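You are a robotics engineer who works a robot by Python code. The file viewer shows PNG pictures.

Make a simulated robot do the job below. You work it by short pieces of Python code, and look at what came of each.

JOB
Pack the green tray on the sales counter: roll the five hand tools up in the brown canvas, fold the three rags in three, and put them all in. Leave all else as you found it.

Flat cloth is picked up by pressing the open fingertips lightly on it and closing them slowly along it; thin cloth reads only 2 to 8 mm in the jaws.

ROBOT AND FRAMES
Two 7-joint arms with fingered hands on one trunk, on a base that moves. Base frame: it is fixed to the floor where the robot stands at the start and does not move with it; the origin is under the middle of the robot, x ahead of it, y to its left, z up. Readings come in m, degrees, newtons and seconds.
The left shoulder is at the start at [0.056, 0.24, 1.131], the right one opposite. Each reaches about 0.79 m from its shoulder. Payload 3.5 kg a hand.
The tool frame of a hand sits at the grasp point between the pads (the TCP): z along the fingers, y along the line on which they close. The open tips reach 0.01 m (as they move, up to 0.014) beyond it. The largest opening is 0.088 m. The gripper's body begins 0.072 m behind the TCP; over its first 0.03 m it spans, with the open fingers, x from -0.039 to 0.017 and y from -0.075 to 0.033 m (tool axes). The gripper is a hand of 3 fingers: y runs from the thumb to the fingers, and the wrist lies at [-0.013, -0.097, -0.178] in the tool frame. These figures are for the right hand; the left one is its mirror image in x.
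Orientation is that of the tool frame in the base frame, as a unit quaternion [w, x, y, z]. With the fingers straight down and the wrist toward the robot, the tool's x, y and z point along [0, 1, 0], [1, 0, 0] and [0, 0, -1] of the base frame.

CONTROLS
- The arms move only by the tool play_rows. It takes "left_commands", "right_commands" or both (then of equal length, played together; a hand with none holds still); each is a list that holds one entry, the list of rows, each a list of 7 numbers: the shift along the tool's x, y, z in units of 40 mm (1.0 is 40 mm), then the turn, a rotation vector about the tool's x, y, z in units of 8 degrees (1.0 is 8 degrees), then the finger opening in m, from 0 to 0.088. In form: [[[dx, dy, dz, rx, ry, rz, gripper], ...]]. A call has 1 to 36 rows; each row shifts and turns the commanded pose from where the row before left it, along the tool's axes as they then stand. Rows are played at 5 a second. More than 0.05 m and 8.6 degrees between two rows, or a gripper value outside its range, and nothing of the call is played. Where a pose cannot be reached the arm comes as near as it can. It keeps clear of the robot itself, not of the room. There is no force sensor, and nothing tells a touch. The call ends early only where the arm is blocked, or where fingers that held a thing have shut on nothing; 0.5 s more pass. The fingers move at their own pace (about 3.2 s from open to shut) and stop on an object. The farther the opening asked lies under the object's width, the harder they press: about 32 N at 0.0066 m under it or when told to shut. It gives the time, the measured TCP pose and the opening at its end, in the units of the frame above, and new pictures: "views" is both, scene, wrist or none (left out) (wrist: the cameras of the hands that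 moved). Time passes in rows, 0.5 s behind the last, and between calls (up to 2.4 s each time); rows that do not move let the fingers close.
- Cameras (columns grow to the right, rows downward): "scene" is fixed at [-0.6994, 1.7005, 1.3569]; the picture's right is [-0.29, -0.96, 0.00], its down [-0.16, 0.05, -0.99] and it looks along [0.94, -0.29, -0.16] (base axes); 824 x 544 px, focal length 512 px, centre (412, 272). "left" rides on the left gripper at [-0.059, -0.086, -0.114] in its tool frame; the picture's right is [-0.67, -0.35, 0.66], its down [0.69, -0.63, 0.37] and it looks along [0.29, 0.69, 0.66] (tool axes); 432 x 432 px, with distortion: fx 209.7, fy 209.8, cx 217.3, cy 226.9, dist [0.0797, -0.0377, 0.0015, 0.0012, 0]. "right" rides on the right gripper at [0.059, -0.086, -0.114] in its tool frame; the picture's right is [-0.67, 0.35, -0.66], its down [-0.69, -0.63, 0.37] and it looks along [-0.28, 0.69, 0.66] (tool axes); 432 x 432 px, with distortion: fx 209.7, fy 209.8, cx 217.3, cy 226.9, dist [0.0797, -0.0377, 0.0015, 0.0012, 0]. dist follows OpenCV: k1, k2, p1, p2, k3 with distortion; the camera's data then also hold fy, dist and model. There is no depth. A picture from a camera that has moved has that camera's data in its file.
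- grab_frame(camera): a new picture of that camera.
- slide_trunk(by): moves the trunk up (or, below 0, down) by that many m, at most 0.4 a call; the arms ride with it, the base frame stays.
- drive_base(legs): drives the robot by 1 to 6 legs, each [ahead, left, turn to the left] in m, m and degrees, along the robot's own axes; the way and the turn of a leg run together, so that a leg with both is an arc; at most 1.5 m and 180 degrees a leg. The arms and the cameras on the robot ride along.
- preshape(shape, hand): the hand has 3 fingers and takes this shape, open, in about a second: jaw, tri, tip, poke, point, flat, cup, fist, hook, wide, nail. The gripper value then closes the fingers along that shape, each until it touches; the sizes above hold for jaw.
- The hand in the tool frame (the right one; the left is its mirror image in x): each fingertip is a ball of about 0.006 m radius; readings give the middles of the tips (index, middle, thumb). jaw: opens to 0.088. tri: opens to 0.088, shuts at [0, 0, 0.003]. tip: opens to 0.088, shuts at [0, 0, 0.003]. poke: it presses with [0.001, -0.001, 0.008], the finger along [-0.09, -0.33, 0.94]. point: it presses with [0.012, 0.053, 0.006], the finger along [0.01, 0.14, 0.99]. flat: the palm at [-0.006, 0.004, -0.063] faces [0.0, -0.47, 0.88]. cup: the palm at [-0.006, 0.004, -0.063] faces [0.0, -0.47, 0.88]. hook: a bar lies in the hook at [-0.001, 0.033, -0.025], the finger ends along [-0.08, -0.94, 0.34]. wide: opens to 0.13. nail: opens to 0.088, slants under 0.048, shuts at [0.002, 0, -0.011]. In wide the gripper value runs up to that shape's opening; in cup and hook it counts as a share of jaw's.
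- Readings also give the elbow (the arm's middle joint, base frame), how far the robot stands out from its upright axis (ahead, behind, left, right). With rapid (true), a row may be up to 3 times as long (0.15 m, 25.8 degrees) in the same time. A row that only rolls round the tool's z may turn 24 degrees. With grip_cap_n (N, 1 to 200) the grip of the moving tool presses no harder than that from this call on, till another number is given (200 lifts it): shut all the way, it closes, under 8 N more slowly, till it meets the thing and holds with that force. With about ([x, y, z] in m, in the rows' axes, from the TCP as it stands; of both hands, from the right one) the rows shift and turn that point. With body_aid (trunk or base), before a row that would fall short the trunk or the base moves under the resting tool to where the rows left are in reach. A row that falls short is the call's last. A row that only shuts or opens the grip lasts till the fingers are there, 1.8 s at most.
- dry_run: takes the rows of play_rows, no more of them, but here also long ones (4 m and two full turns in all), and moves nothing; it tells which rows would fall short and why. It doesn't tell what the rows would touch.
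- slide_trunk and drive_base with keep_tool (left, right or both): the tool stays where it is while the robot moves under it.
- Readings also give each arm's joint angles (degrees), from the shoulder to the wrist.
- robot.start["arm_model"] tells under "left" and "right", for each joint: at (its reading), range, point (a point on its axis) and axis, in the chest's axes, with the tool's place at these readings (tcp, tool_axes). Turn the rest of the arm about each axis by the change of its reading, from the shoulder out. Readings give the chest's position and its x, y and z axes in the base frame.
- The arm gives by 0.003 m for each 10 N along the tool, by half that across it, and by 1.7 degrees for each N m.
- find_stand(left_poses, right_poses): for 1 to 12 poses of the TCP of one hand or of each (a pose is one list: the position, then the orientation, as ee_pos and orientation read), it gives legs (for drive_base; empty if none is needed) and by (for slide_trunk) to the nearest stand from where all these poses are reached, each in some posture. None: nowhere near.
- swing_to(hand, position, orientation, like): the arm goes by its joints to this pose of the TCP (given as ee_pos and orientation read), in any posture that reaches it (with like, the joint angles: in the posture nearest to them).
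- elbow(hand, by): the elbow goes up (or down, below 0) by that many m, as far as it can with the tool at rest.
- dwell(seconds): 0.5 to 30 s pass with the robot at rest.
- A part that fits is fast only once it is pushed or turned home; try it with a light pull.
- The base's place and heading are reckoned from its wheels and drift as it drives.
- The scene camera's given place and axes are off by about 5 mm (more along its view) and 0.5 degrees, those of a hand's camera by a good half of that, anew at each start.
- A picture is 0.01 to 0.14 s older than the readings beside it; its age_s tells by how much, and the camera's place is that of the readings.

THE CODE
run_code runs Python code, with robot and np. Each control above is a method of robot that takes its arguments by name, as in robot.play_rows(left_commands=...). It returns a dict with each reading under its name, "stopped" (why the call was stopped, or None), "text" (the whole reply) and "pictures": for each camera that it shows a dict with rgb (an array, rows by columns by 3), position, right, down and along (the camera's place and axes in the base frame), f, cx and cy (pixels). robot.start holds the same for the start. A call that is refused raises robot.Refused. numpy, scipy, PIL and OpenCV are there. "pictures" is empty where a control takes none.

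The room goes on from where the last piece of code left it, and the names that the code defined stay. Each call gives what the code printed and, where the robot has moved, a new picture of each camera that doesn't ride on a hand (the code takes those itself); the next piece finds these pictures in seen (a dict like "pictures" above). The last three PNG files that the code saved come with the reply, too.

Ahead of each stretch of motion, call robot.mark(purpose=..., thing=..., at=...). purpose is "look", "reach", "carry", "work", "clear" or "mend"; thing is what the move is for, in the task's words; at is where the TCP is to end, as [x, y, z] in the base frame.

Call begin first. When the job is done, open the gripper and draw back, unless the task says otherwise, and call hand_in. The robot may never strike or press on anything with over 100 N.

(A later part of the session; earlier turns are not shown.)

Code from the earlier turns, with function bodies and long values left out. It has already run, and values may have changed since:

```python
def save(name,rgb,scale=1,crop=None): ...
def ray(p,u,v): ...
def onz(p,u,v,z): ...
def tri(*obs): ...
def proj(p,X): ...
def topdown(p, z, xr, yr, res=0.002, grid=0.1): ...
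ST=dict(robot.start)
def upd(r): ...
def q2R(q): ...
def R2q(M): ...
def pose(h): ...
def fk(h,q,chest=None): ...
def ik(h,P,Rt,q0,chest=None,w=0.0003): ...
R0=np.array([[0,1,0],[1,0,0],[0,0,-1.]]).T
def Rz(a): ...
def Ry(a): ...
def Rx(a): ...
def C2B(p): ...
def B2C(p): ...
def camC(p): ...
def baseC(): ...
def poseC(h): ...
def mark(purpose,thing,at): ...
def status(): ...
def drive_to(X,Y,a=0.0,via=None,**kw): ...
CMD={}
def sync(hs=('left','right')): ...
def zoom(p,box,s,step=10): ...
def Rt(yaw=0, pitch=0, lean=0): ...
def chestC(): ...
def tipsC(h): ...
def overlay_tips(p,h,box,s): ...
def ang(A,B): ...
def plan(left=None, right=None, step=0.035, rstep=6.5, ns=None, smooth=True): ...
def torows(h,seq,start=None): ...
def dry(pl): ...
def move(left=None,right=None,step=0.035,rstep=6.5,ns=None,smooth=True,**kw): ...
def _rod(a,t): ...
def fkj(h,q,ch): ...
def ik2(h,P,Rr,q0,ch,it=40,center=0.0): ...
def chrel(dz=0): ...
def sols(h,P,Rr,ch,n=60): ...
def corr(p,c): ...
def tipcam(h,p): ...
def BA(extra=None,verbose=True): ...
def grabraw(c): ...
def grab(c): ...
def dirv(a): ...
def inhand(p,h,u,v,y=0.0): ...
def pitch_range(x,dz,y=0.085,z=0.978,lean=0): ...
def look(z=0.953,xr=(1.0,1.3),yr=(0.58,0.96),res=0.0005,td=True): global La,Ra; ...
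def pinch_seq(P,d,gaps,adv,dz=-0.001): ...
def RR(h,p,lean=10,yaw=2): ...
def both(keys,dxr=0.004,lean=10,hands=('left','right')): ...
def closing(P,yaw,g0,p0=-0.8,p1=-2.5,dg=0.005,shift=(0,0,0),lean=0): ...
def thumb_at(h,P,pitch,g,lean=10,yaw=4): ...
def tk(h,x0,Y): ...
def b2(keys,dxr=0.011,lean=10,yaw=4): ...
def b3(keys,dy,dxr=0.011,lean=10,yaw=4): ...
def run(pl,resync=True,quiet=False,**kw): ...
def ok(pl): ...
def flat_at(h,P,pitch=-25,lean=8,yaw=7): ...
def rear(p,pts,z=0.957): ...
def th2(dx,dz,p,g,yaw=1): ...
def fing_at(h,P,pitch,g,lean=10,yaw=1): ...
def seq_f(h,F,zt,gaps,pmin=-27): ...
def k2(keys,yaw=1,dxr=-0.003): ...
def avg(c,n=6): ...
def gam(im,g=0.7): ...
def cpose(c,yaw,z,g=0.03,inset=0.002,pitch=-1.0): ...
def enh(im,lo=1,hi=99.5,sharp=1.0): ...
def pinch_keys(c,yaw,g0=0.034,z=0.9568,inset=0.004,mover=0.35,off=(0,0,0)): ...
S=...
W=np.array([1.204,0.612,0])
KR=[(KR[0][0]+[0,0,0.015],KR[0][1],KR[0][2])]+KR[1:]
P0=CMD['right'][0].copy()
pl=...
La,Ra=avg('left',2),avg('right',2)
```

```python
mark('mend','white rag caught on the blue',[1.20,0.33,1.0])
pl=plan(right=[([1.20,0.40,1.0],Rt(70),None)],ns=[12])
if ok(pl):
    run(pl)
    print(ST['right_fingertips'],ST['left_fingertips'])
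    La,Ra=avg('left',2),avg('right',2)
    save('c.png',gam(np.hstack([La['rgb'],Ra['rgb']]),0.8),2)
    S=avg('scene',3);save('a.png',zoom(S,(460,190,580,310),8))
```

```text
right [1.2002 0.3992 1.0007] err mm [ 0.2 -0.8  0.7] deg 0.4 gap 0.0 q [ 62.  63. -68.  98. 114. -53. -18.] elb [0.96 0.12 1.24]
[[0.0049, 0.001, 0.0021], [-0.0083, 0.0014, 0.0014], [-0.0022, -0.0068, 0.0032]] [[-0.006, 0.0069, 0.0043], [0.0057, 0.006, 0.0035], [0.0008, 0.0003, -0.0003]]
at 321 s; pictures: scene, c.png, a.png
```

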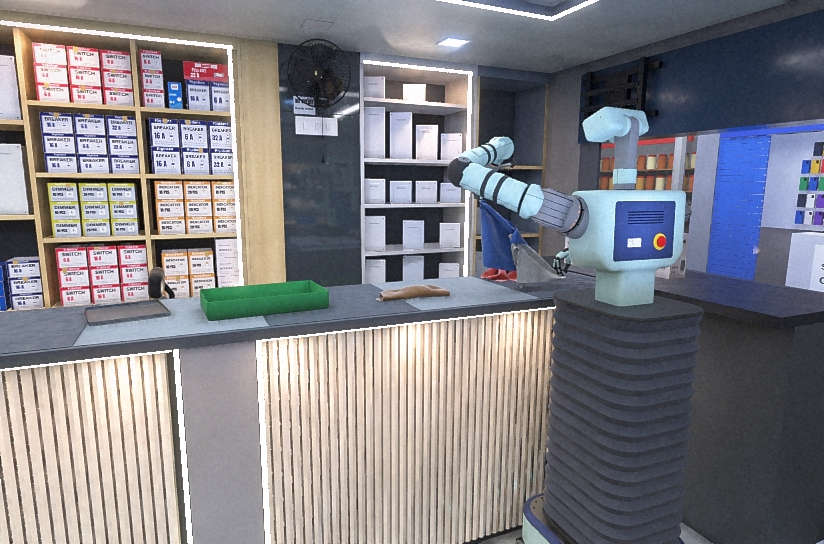

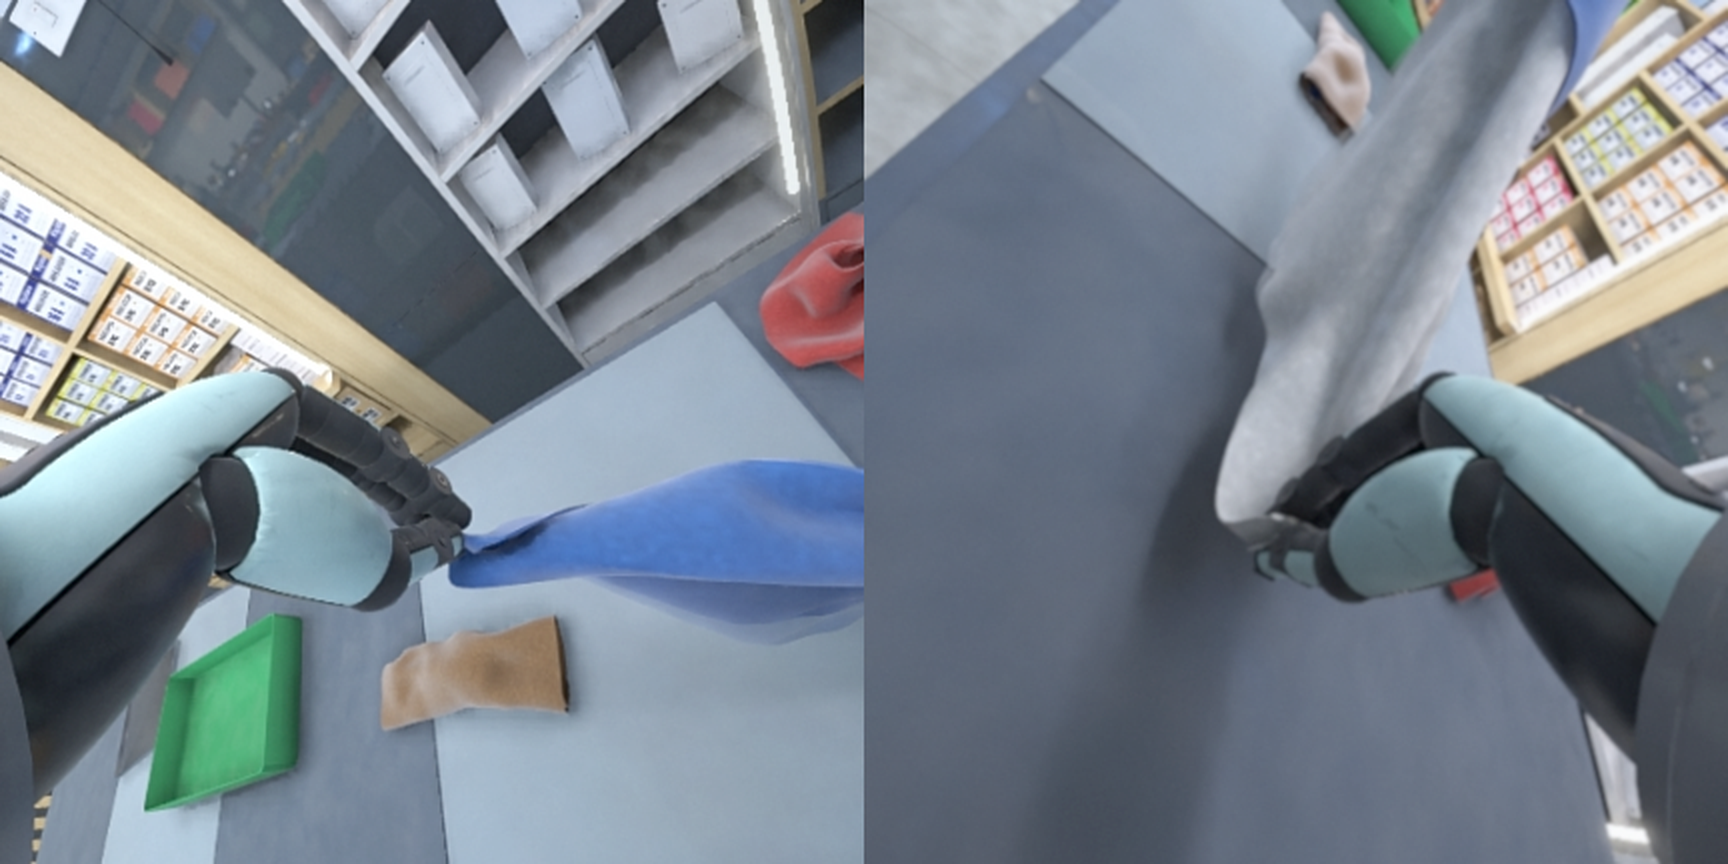

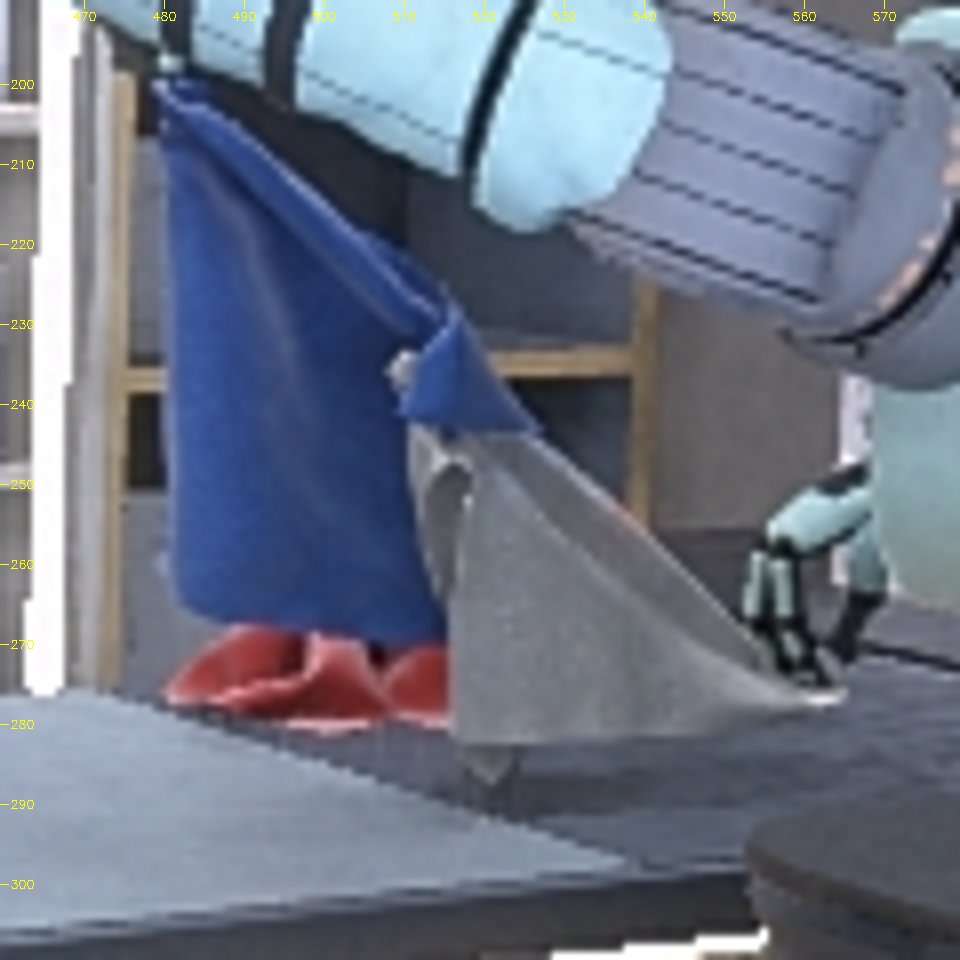

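```python
pl=plan(right=[([1.20,0.35,0.995],Rt(70),None)],ns=[8])
if ok(pl):
    run(pl)
    print(ST['right_fingertips'],ST['left_fingertips'],poseC('left')[0])
    La,Ra=avg('left',2),avg('right',2)
    save('c.png',gam(np.hstack([La['rgb'],Ra['rgb']]),0.8),2)
    S=avg('scene',3);save('a.png',zoom(S,(460,190,580,310),8))
```

```text
right [1.1999 0.3506 0.9968] err mm [-0.1  0.6  1.8] deg 0.5 gap 0.0 q [ 57.  68. -65.  96. 121. -56. -27.] elb [0.94 0.1  1.24]
[[0.0049, 0.001, 0.0021], [-0.0058, 0.0065, 0.0031], [-0.0039, -0.0045, 0.0016]] [[-0.0055, 0.0088, 0.0038], [0.0053, 0.001, 0.0018], [0.0004, -0.0012, -0.0002]] [1.219  0.777  1.3072]
at 327 s; pictures: scene, c.png, a.png
```

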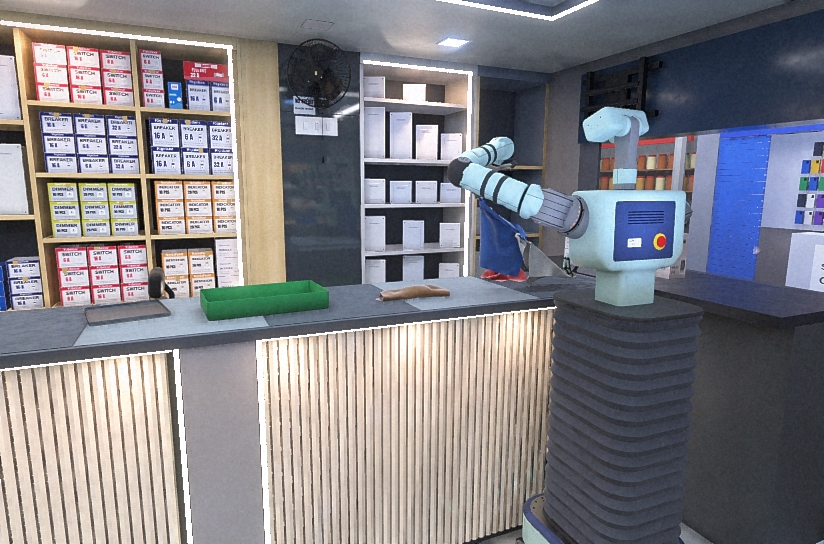

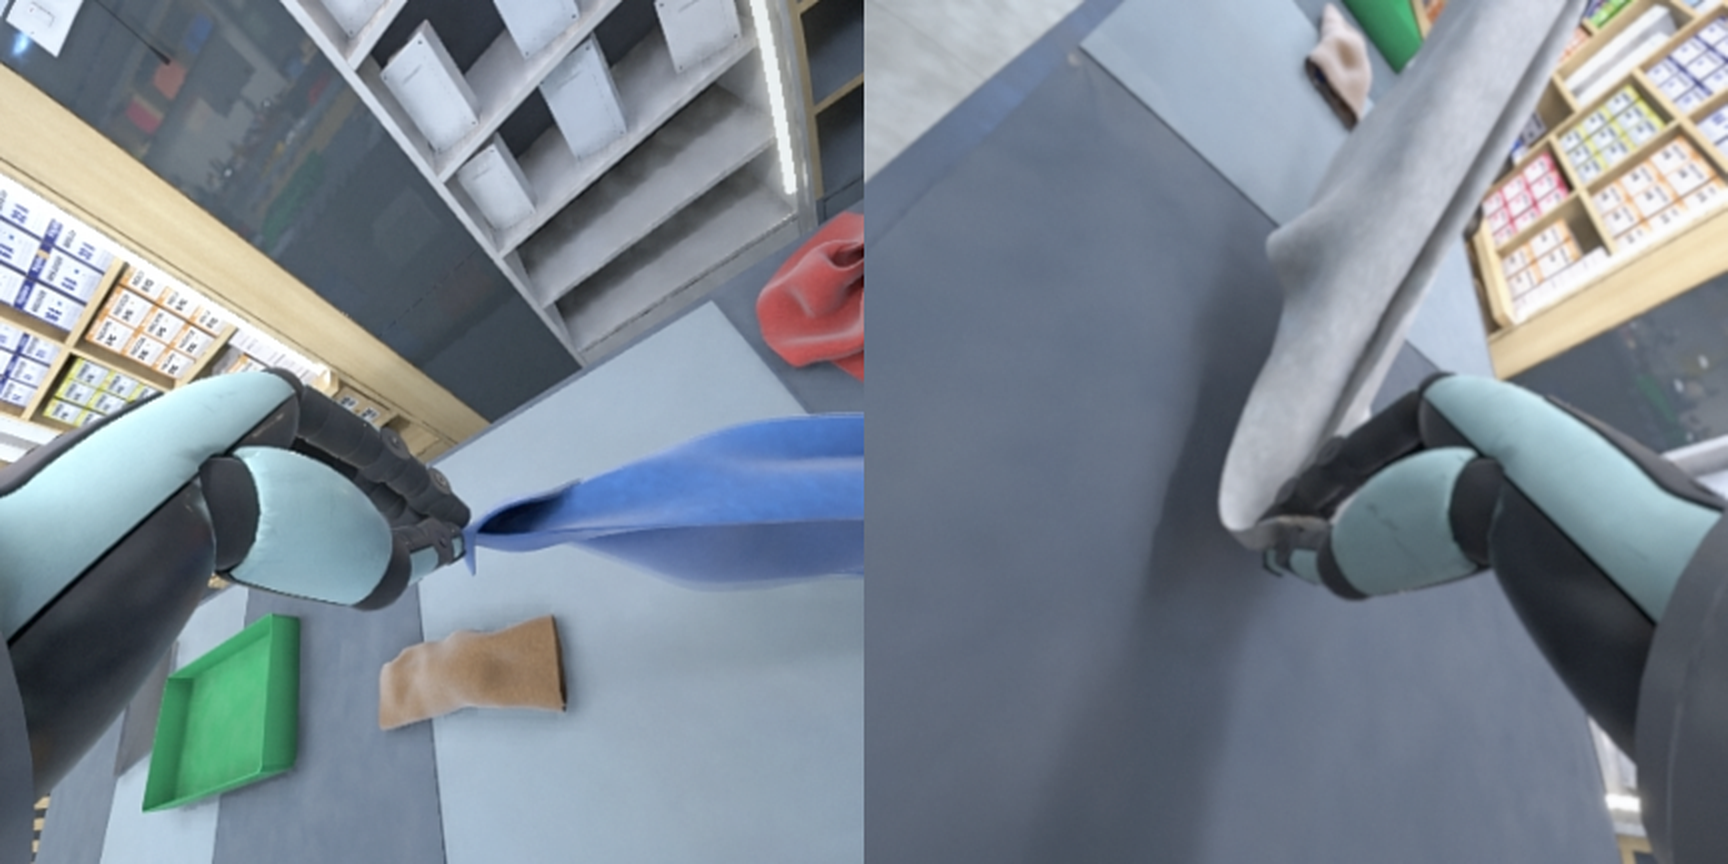

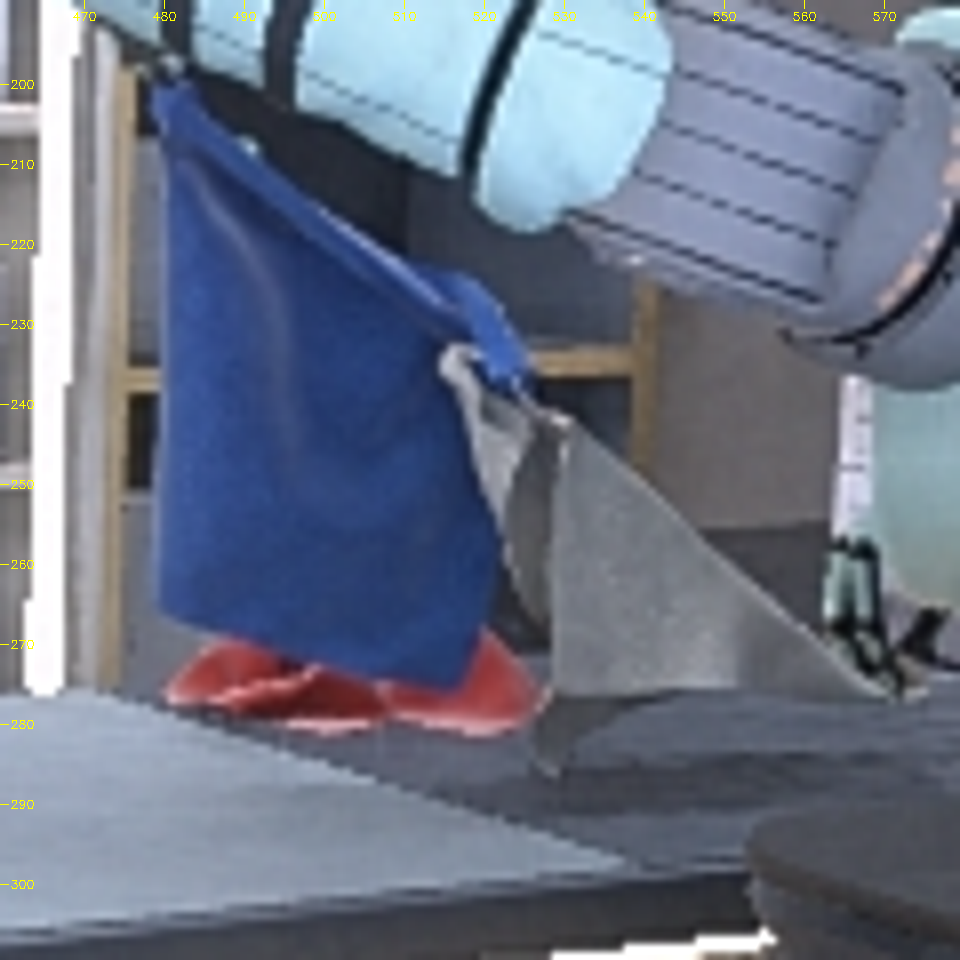

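```python
pl=plan(right=[([1.20,0.33,0.985],Rt(70),None)],ns=[5])
if ok(pl):
    run(pl)
    print(ST['right_fingertips'],ST['left_fingertips'],poseC('left')[0])
    La,Ra=avg('left',2),avg('right',2)
    save('c.png',gam(np.hstack([La['rgb'],Ra['rgb']]),0.8),2)
    S=avg('scene',6);save('a.png',zoom(S,(460,190,580,310),8))
```

```text
right [1.1997 0.3293 0.9848] err mm [-0.3 -0.7 -0.2] deg 0.1 gap 0.0 q [ 55.  69. -64.  93. 123. -56. -32.] elb [0.93 0.09 1.23]
[[0.0049, 0.001, 0.0021], [-0.0057, 0.0043, 0.0024], [-0.0051, -0.0038, 0.0017]] [[-0.0065, 0.0007, 0.0032], [0.009, -0.0067, -0.0021], [0.0002, 0.0048, -0.0028]] [1.2194 0.7789 1.3095]
at 330 s; pictures: scene, c.png, a.png
```

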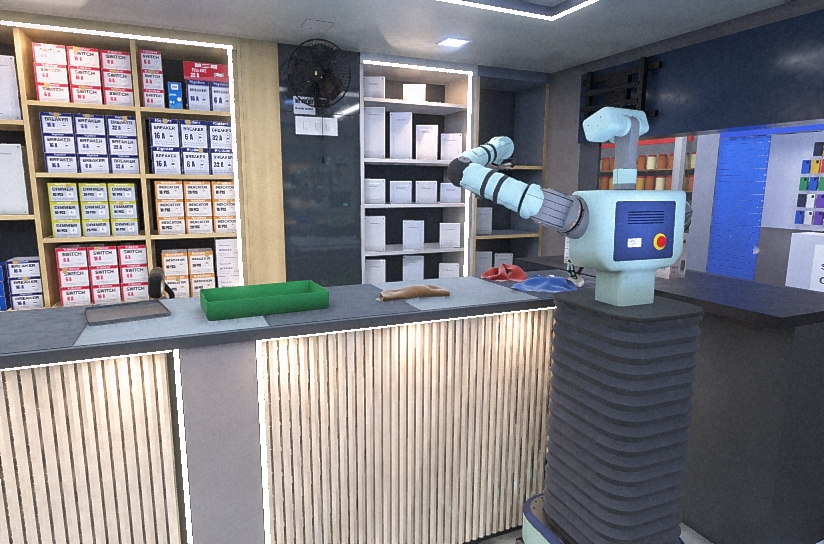

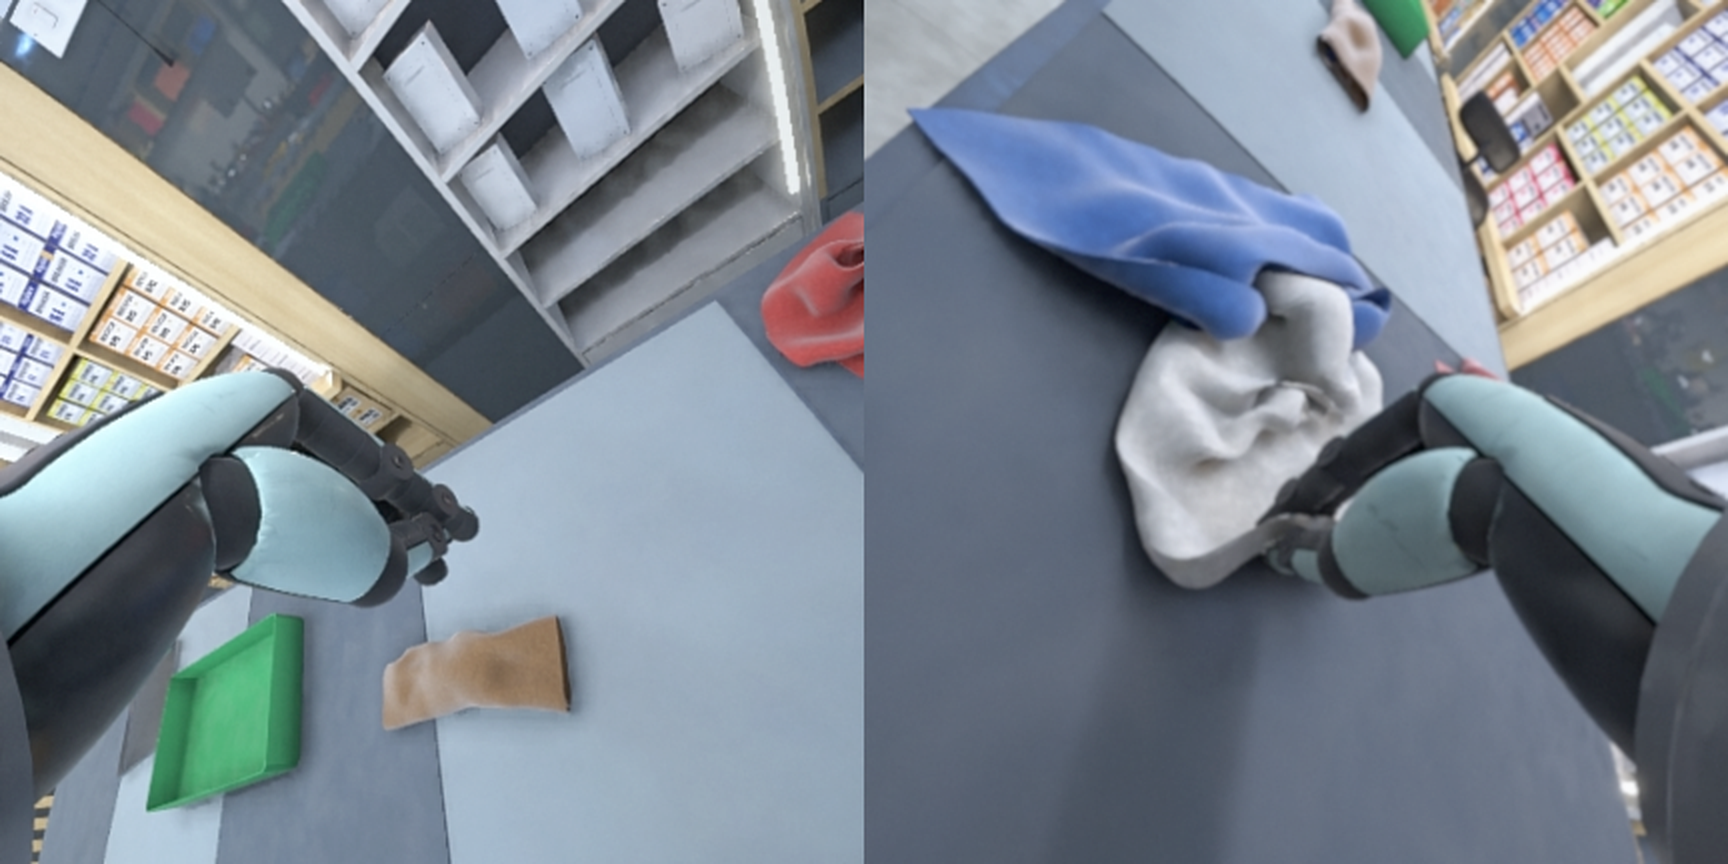

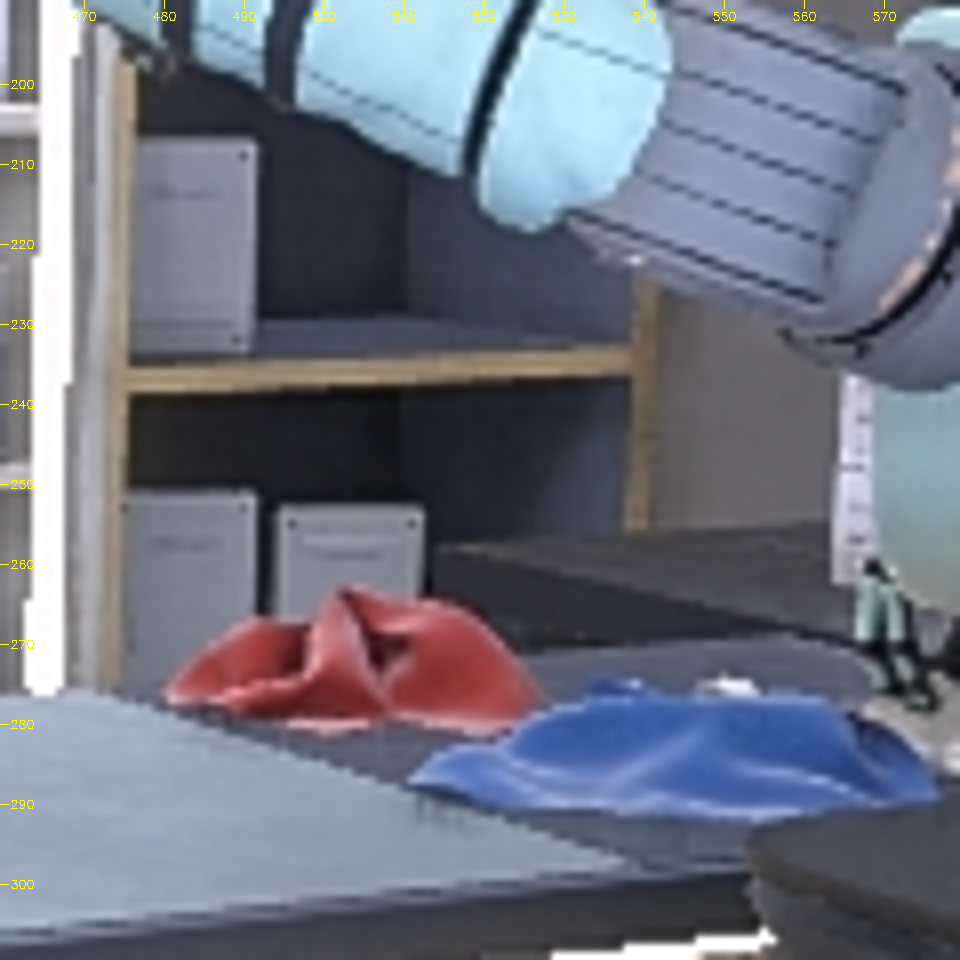

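```python
mark('mend','blue rag',[1.20,0.56,1.10])
pl=plan(left=[([1.21,0.56,1.10],RR('left',15,5,-55),0.04)],ns=[11])
if ok(pl):
    run(pl)
    La,Ra=avg('left',4),avg('right',4)
    save('c.png',gam(np.hstack([La['rgb'],Ra['rgb']]),0.8),2)
    save('b.png',np.hstack([gam(topdown(p,0.96,(1.0,1.40),(0.26,0.68),0.0005,0.05)) for p in(La,Ra)]))
```

```text
left [1.2098 0.5586 1.0997] err mm [-0.2 -1.4 -0.3] deg 0.4 gap 0.0405 q [  76.   26.  -51.   80.  106. -100.   40.] elb [1.05 0.85 1.23]
at 333 s; pictures: scene, c.png, b.png
```

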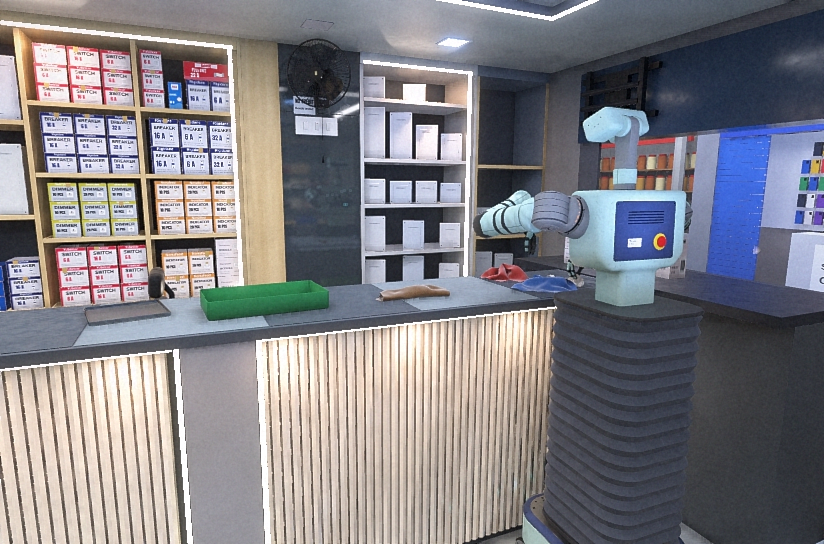

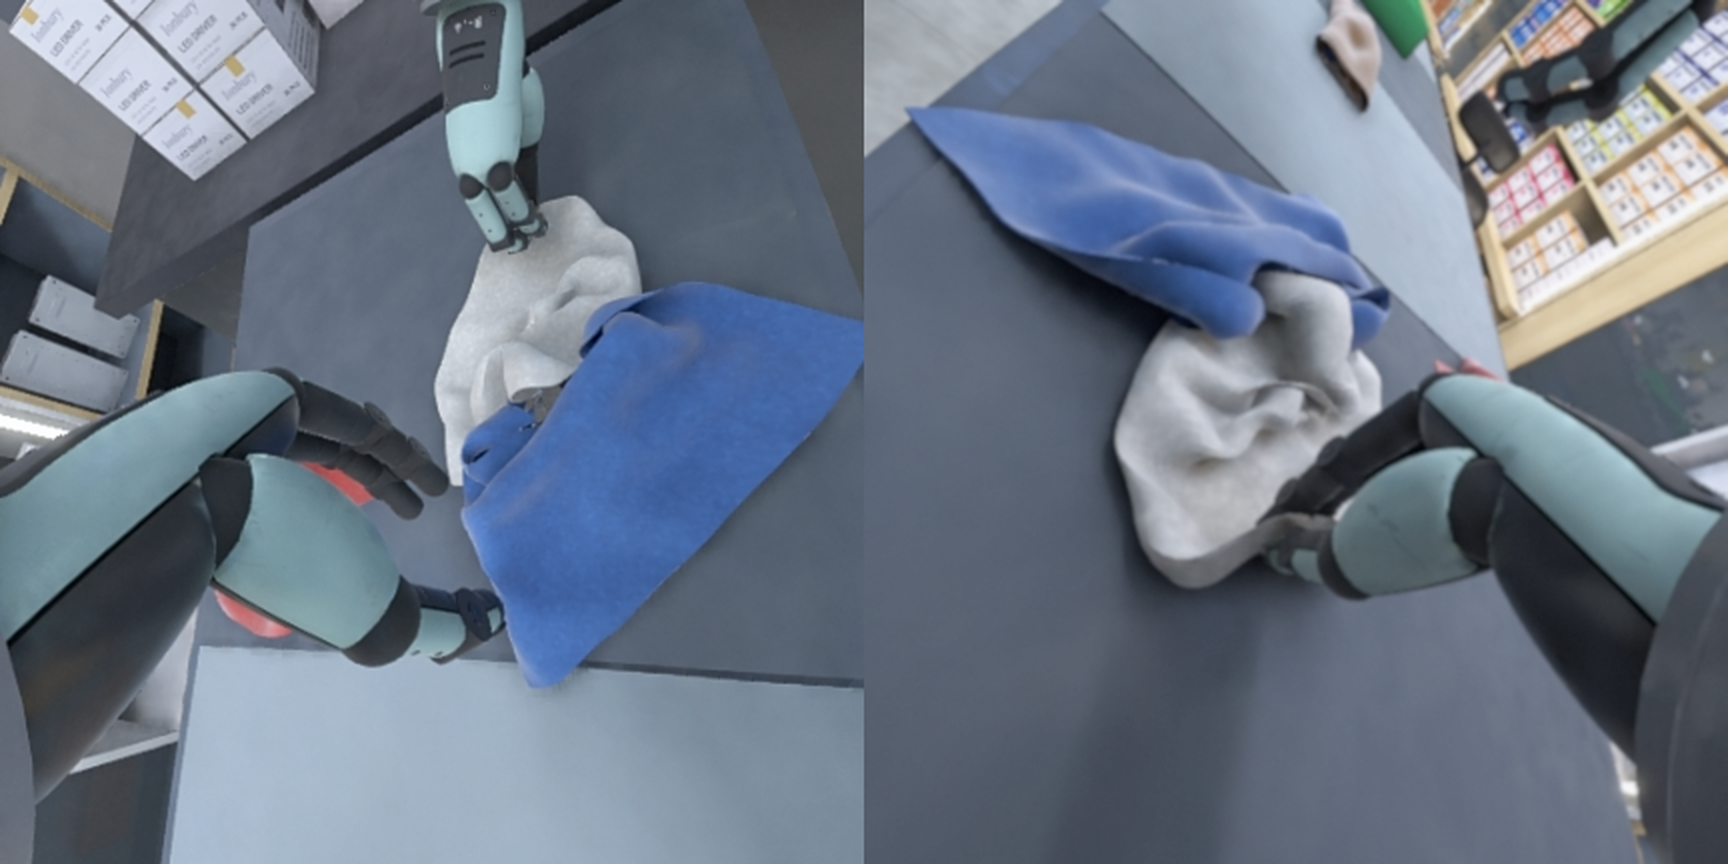

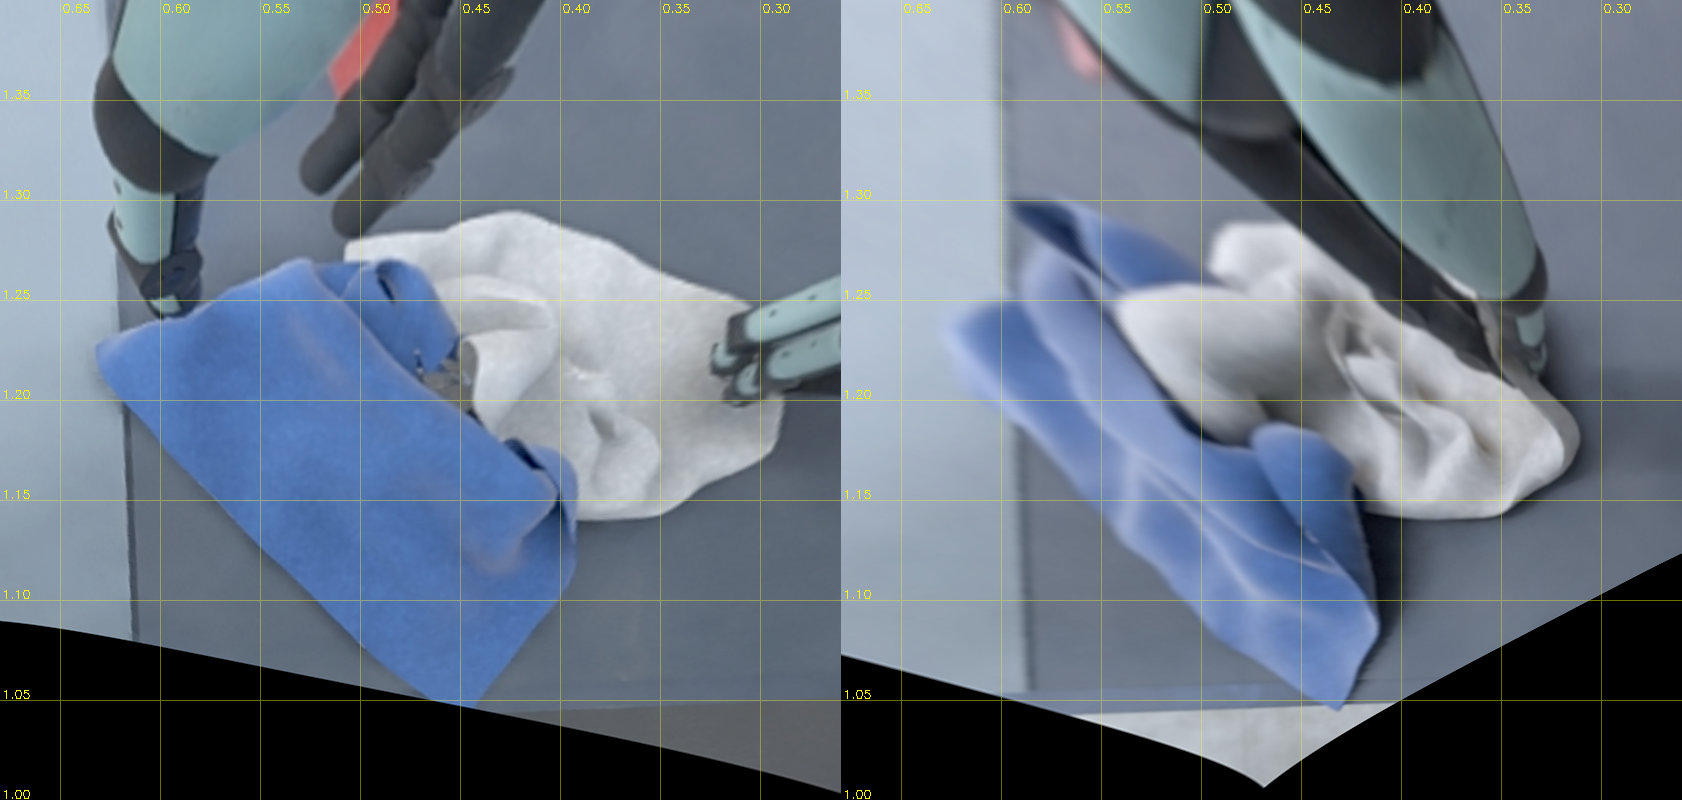

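```python
La=avg('left',16)
save('a.png',enh(zoom(La,(215,140,335,260),11),sharp=0.8))
```

```text
at 333 s; pictures: a.png
```

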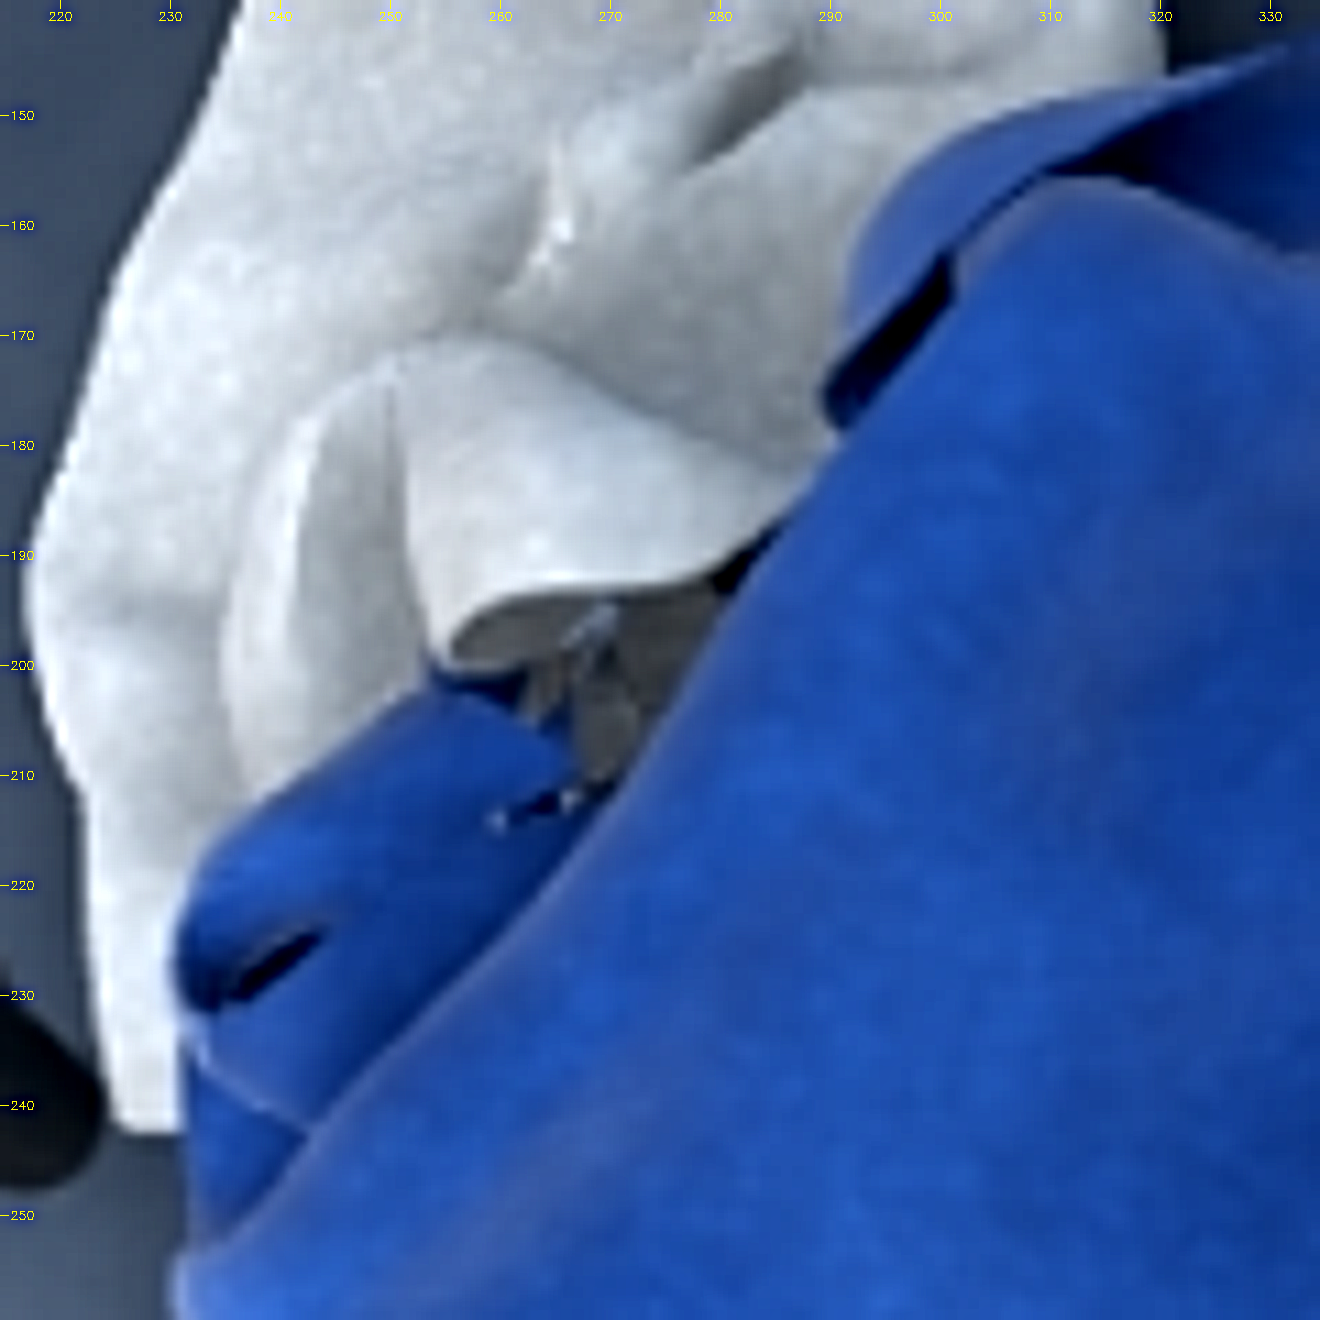

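```python
print(onz(La,535/2,688/2,0.956),onz(La,578/2,667/2,0.952),onz(La,863/2,687/2,0.95))
Pc=np.array([1.221,0.609,0])
KL=pinch_keys(Pc,-97,g0=0.042,z=0.9572,inset=0.004,mover=0.0)
KL=[(KL[0][0]+[0,0,0.02],KL[0][1],KL[0][2])]+KL[1:]
pl=plan(left=KL,ns=[7,3]+[1]*(len(KL)-3)+[2],smooth=False)
mark('mend','blue rag',KL[1][0])
if ok(pl):
    run(pl,grip_cap_n=40)
    print(ST['left_fingertips'])
    La,Ra=avg('left',2),avg('right',2)
    save('c.png',gam(np.hstack([La['rgb'],Ra['rgb']]),0.8),2)
```

```text
[1.2249 0.6339 0.956 ] [1.1999 0.6207 0.952 ] [1.0774 0.6155 0.95  ]
left [1.2167 0.5779 0.9604] err mm [-0.5 -0.4  3.2] deg 0.4 gap 0.0036 q [ 55.  19. -40.  66. 107. -90. -33.] elb [1.01 0.85 1.12]
[[-0.0045, 0.0069, 0.0016], [0.0095, 0.0008, 0.0025], [-0.0016, -0.0032, -0.0002]]
at 338 s; pictures: scene, c.png
```

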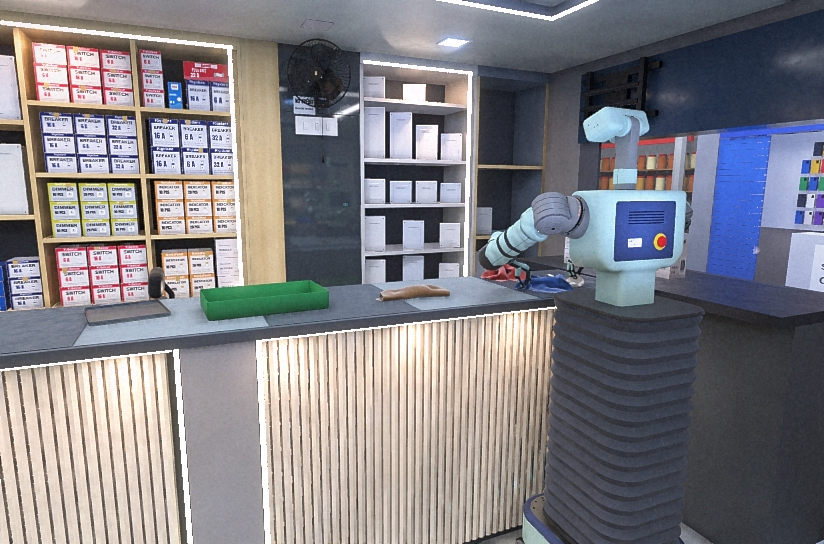

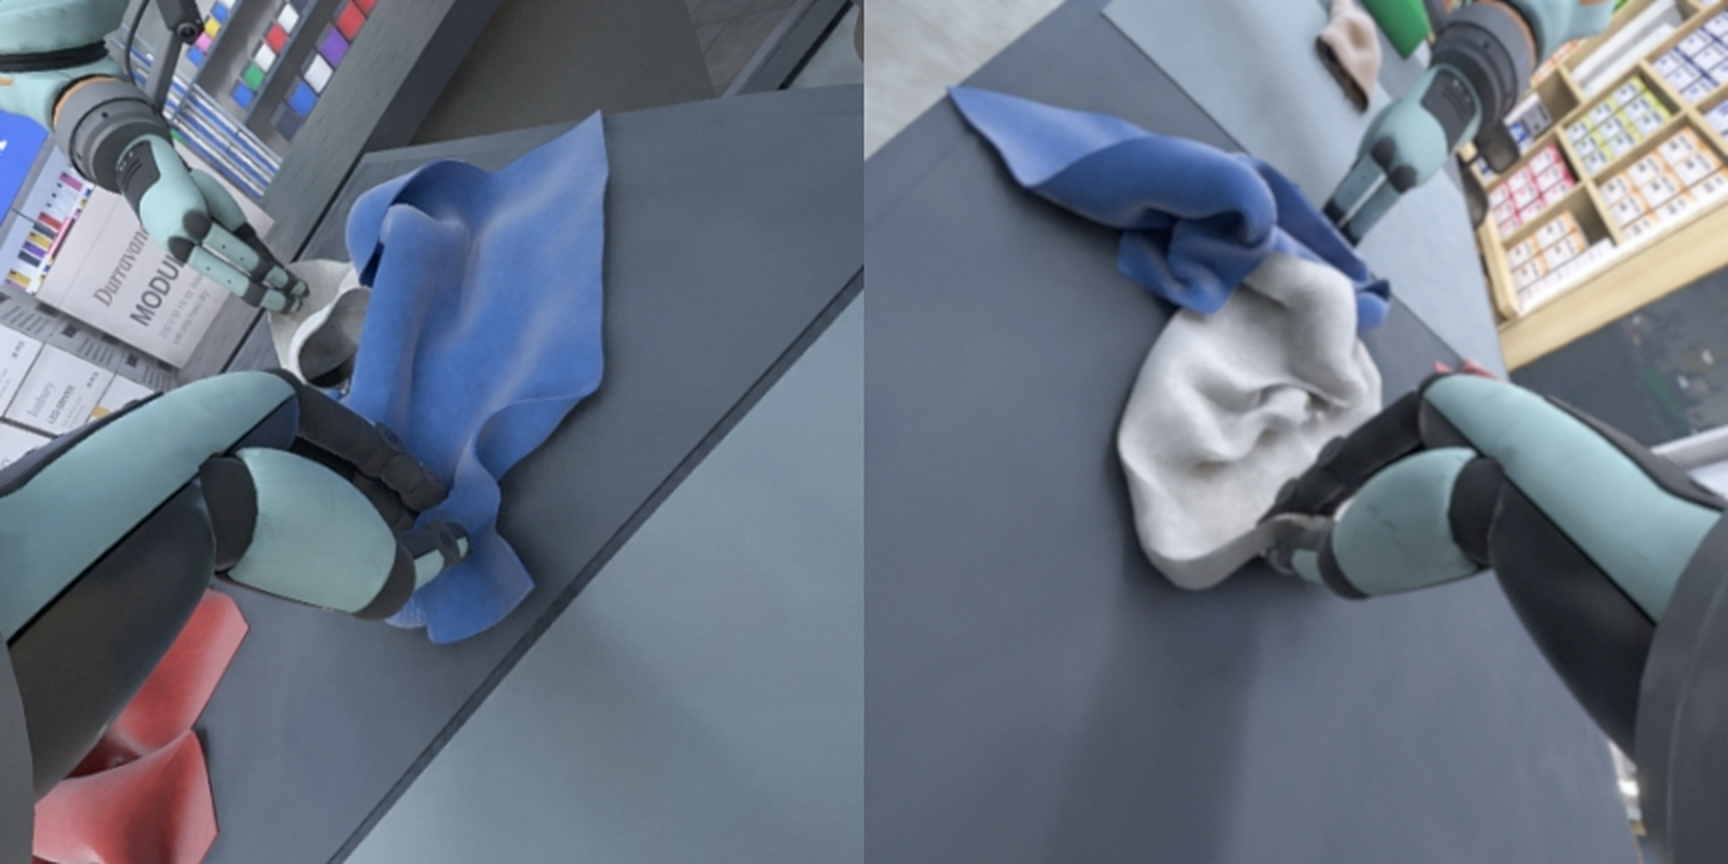

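```python
def Ryp(yaw,p): return Rz(yaw)@Ry(p)@R0
mark('mend','blue and white rags, hooked together',[1.18,0.78,1.04])
pl=plan(left=[([1.21,0.60,0.99],Ryp(-95,3),None),([1.18,0.775,1.04],Ryp(-90,20),None)],right=[([1.20,0.33,1.0],Ryp(75,5),None),([1.19,0.335,1.04],Ryp(88,20),None)],ns=[3,9])
if ok(pl):
    run(pl,grip_cap_n=40)
    print(ST['right_fingertips'],ST['left_fingertips'])
    La,Ra=avg('left',3),avg('right',3)
    save('c.png',gam(np.hstack([La['rgb'],Ra['rgb']]),0.8),2)
    S=avg('scene',6);save('a.png',zoom(S,(460,220,580,310),8))
```

```text
left [1.1797 0.7747 1.0399] err mm [-0.3 -0.3 -0.1] deg 0.3 gap 0.0 q [  55.   50.  -42.   95.  119. -110.   -7.] elb [0.98 0.99 1.19]
right [1.19   0.3349 1.0402] err mm [-0.  -0.1  0.2] deg 0.5 gap 0.0 q [ 72.  65. -71.  95. 125. -83. -22.] elb [0.98 0.12 1.28]
[[0.0053, -0.0036, 0.0003], [-0.0091, 0.0057, 0.004], [-0.0088, 0.0001, 0.0001]] [[-0.0052, 0.0093, 0.0026], [0.0091, -0.0019, 0.0015], [-0.0027, -0.0012, 0.0002]]
at 343 s; pictures: scene, c.png, a.png
```

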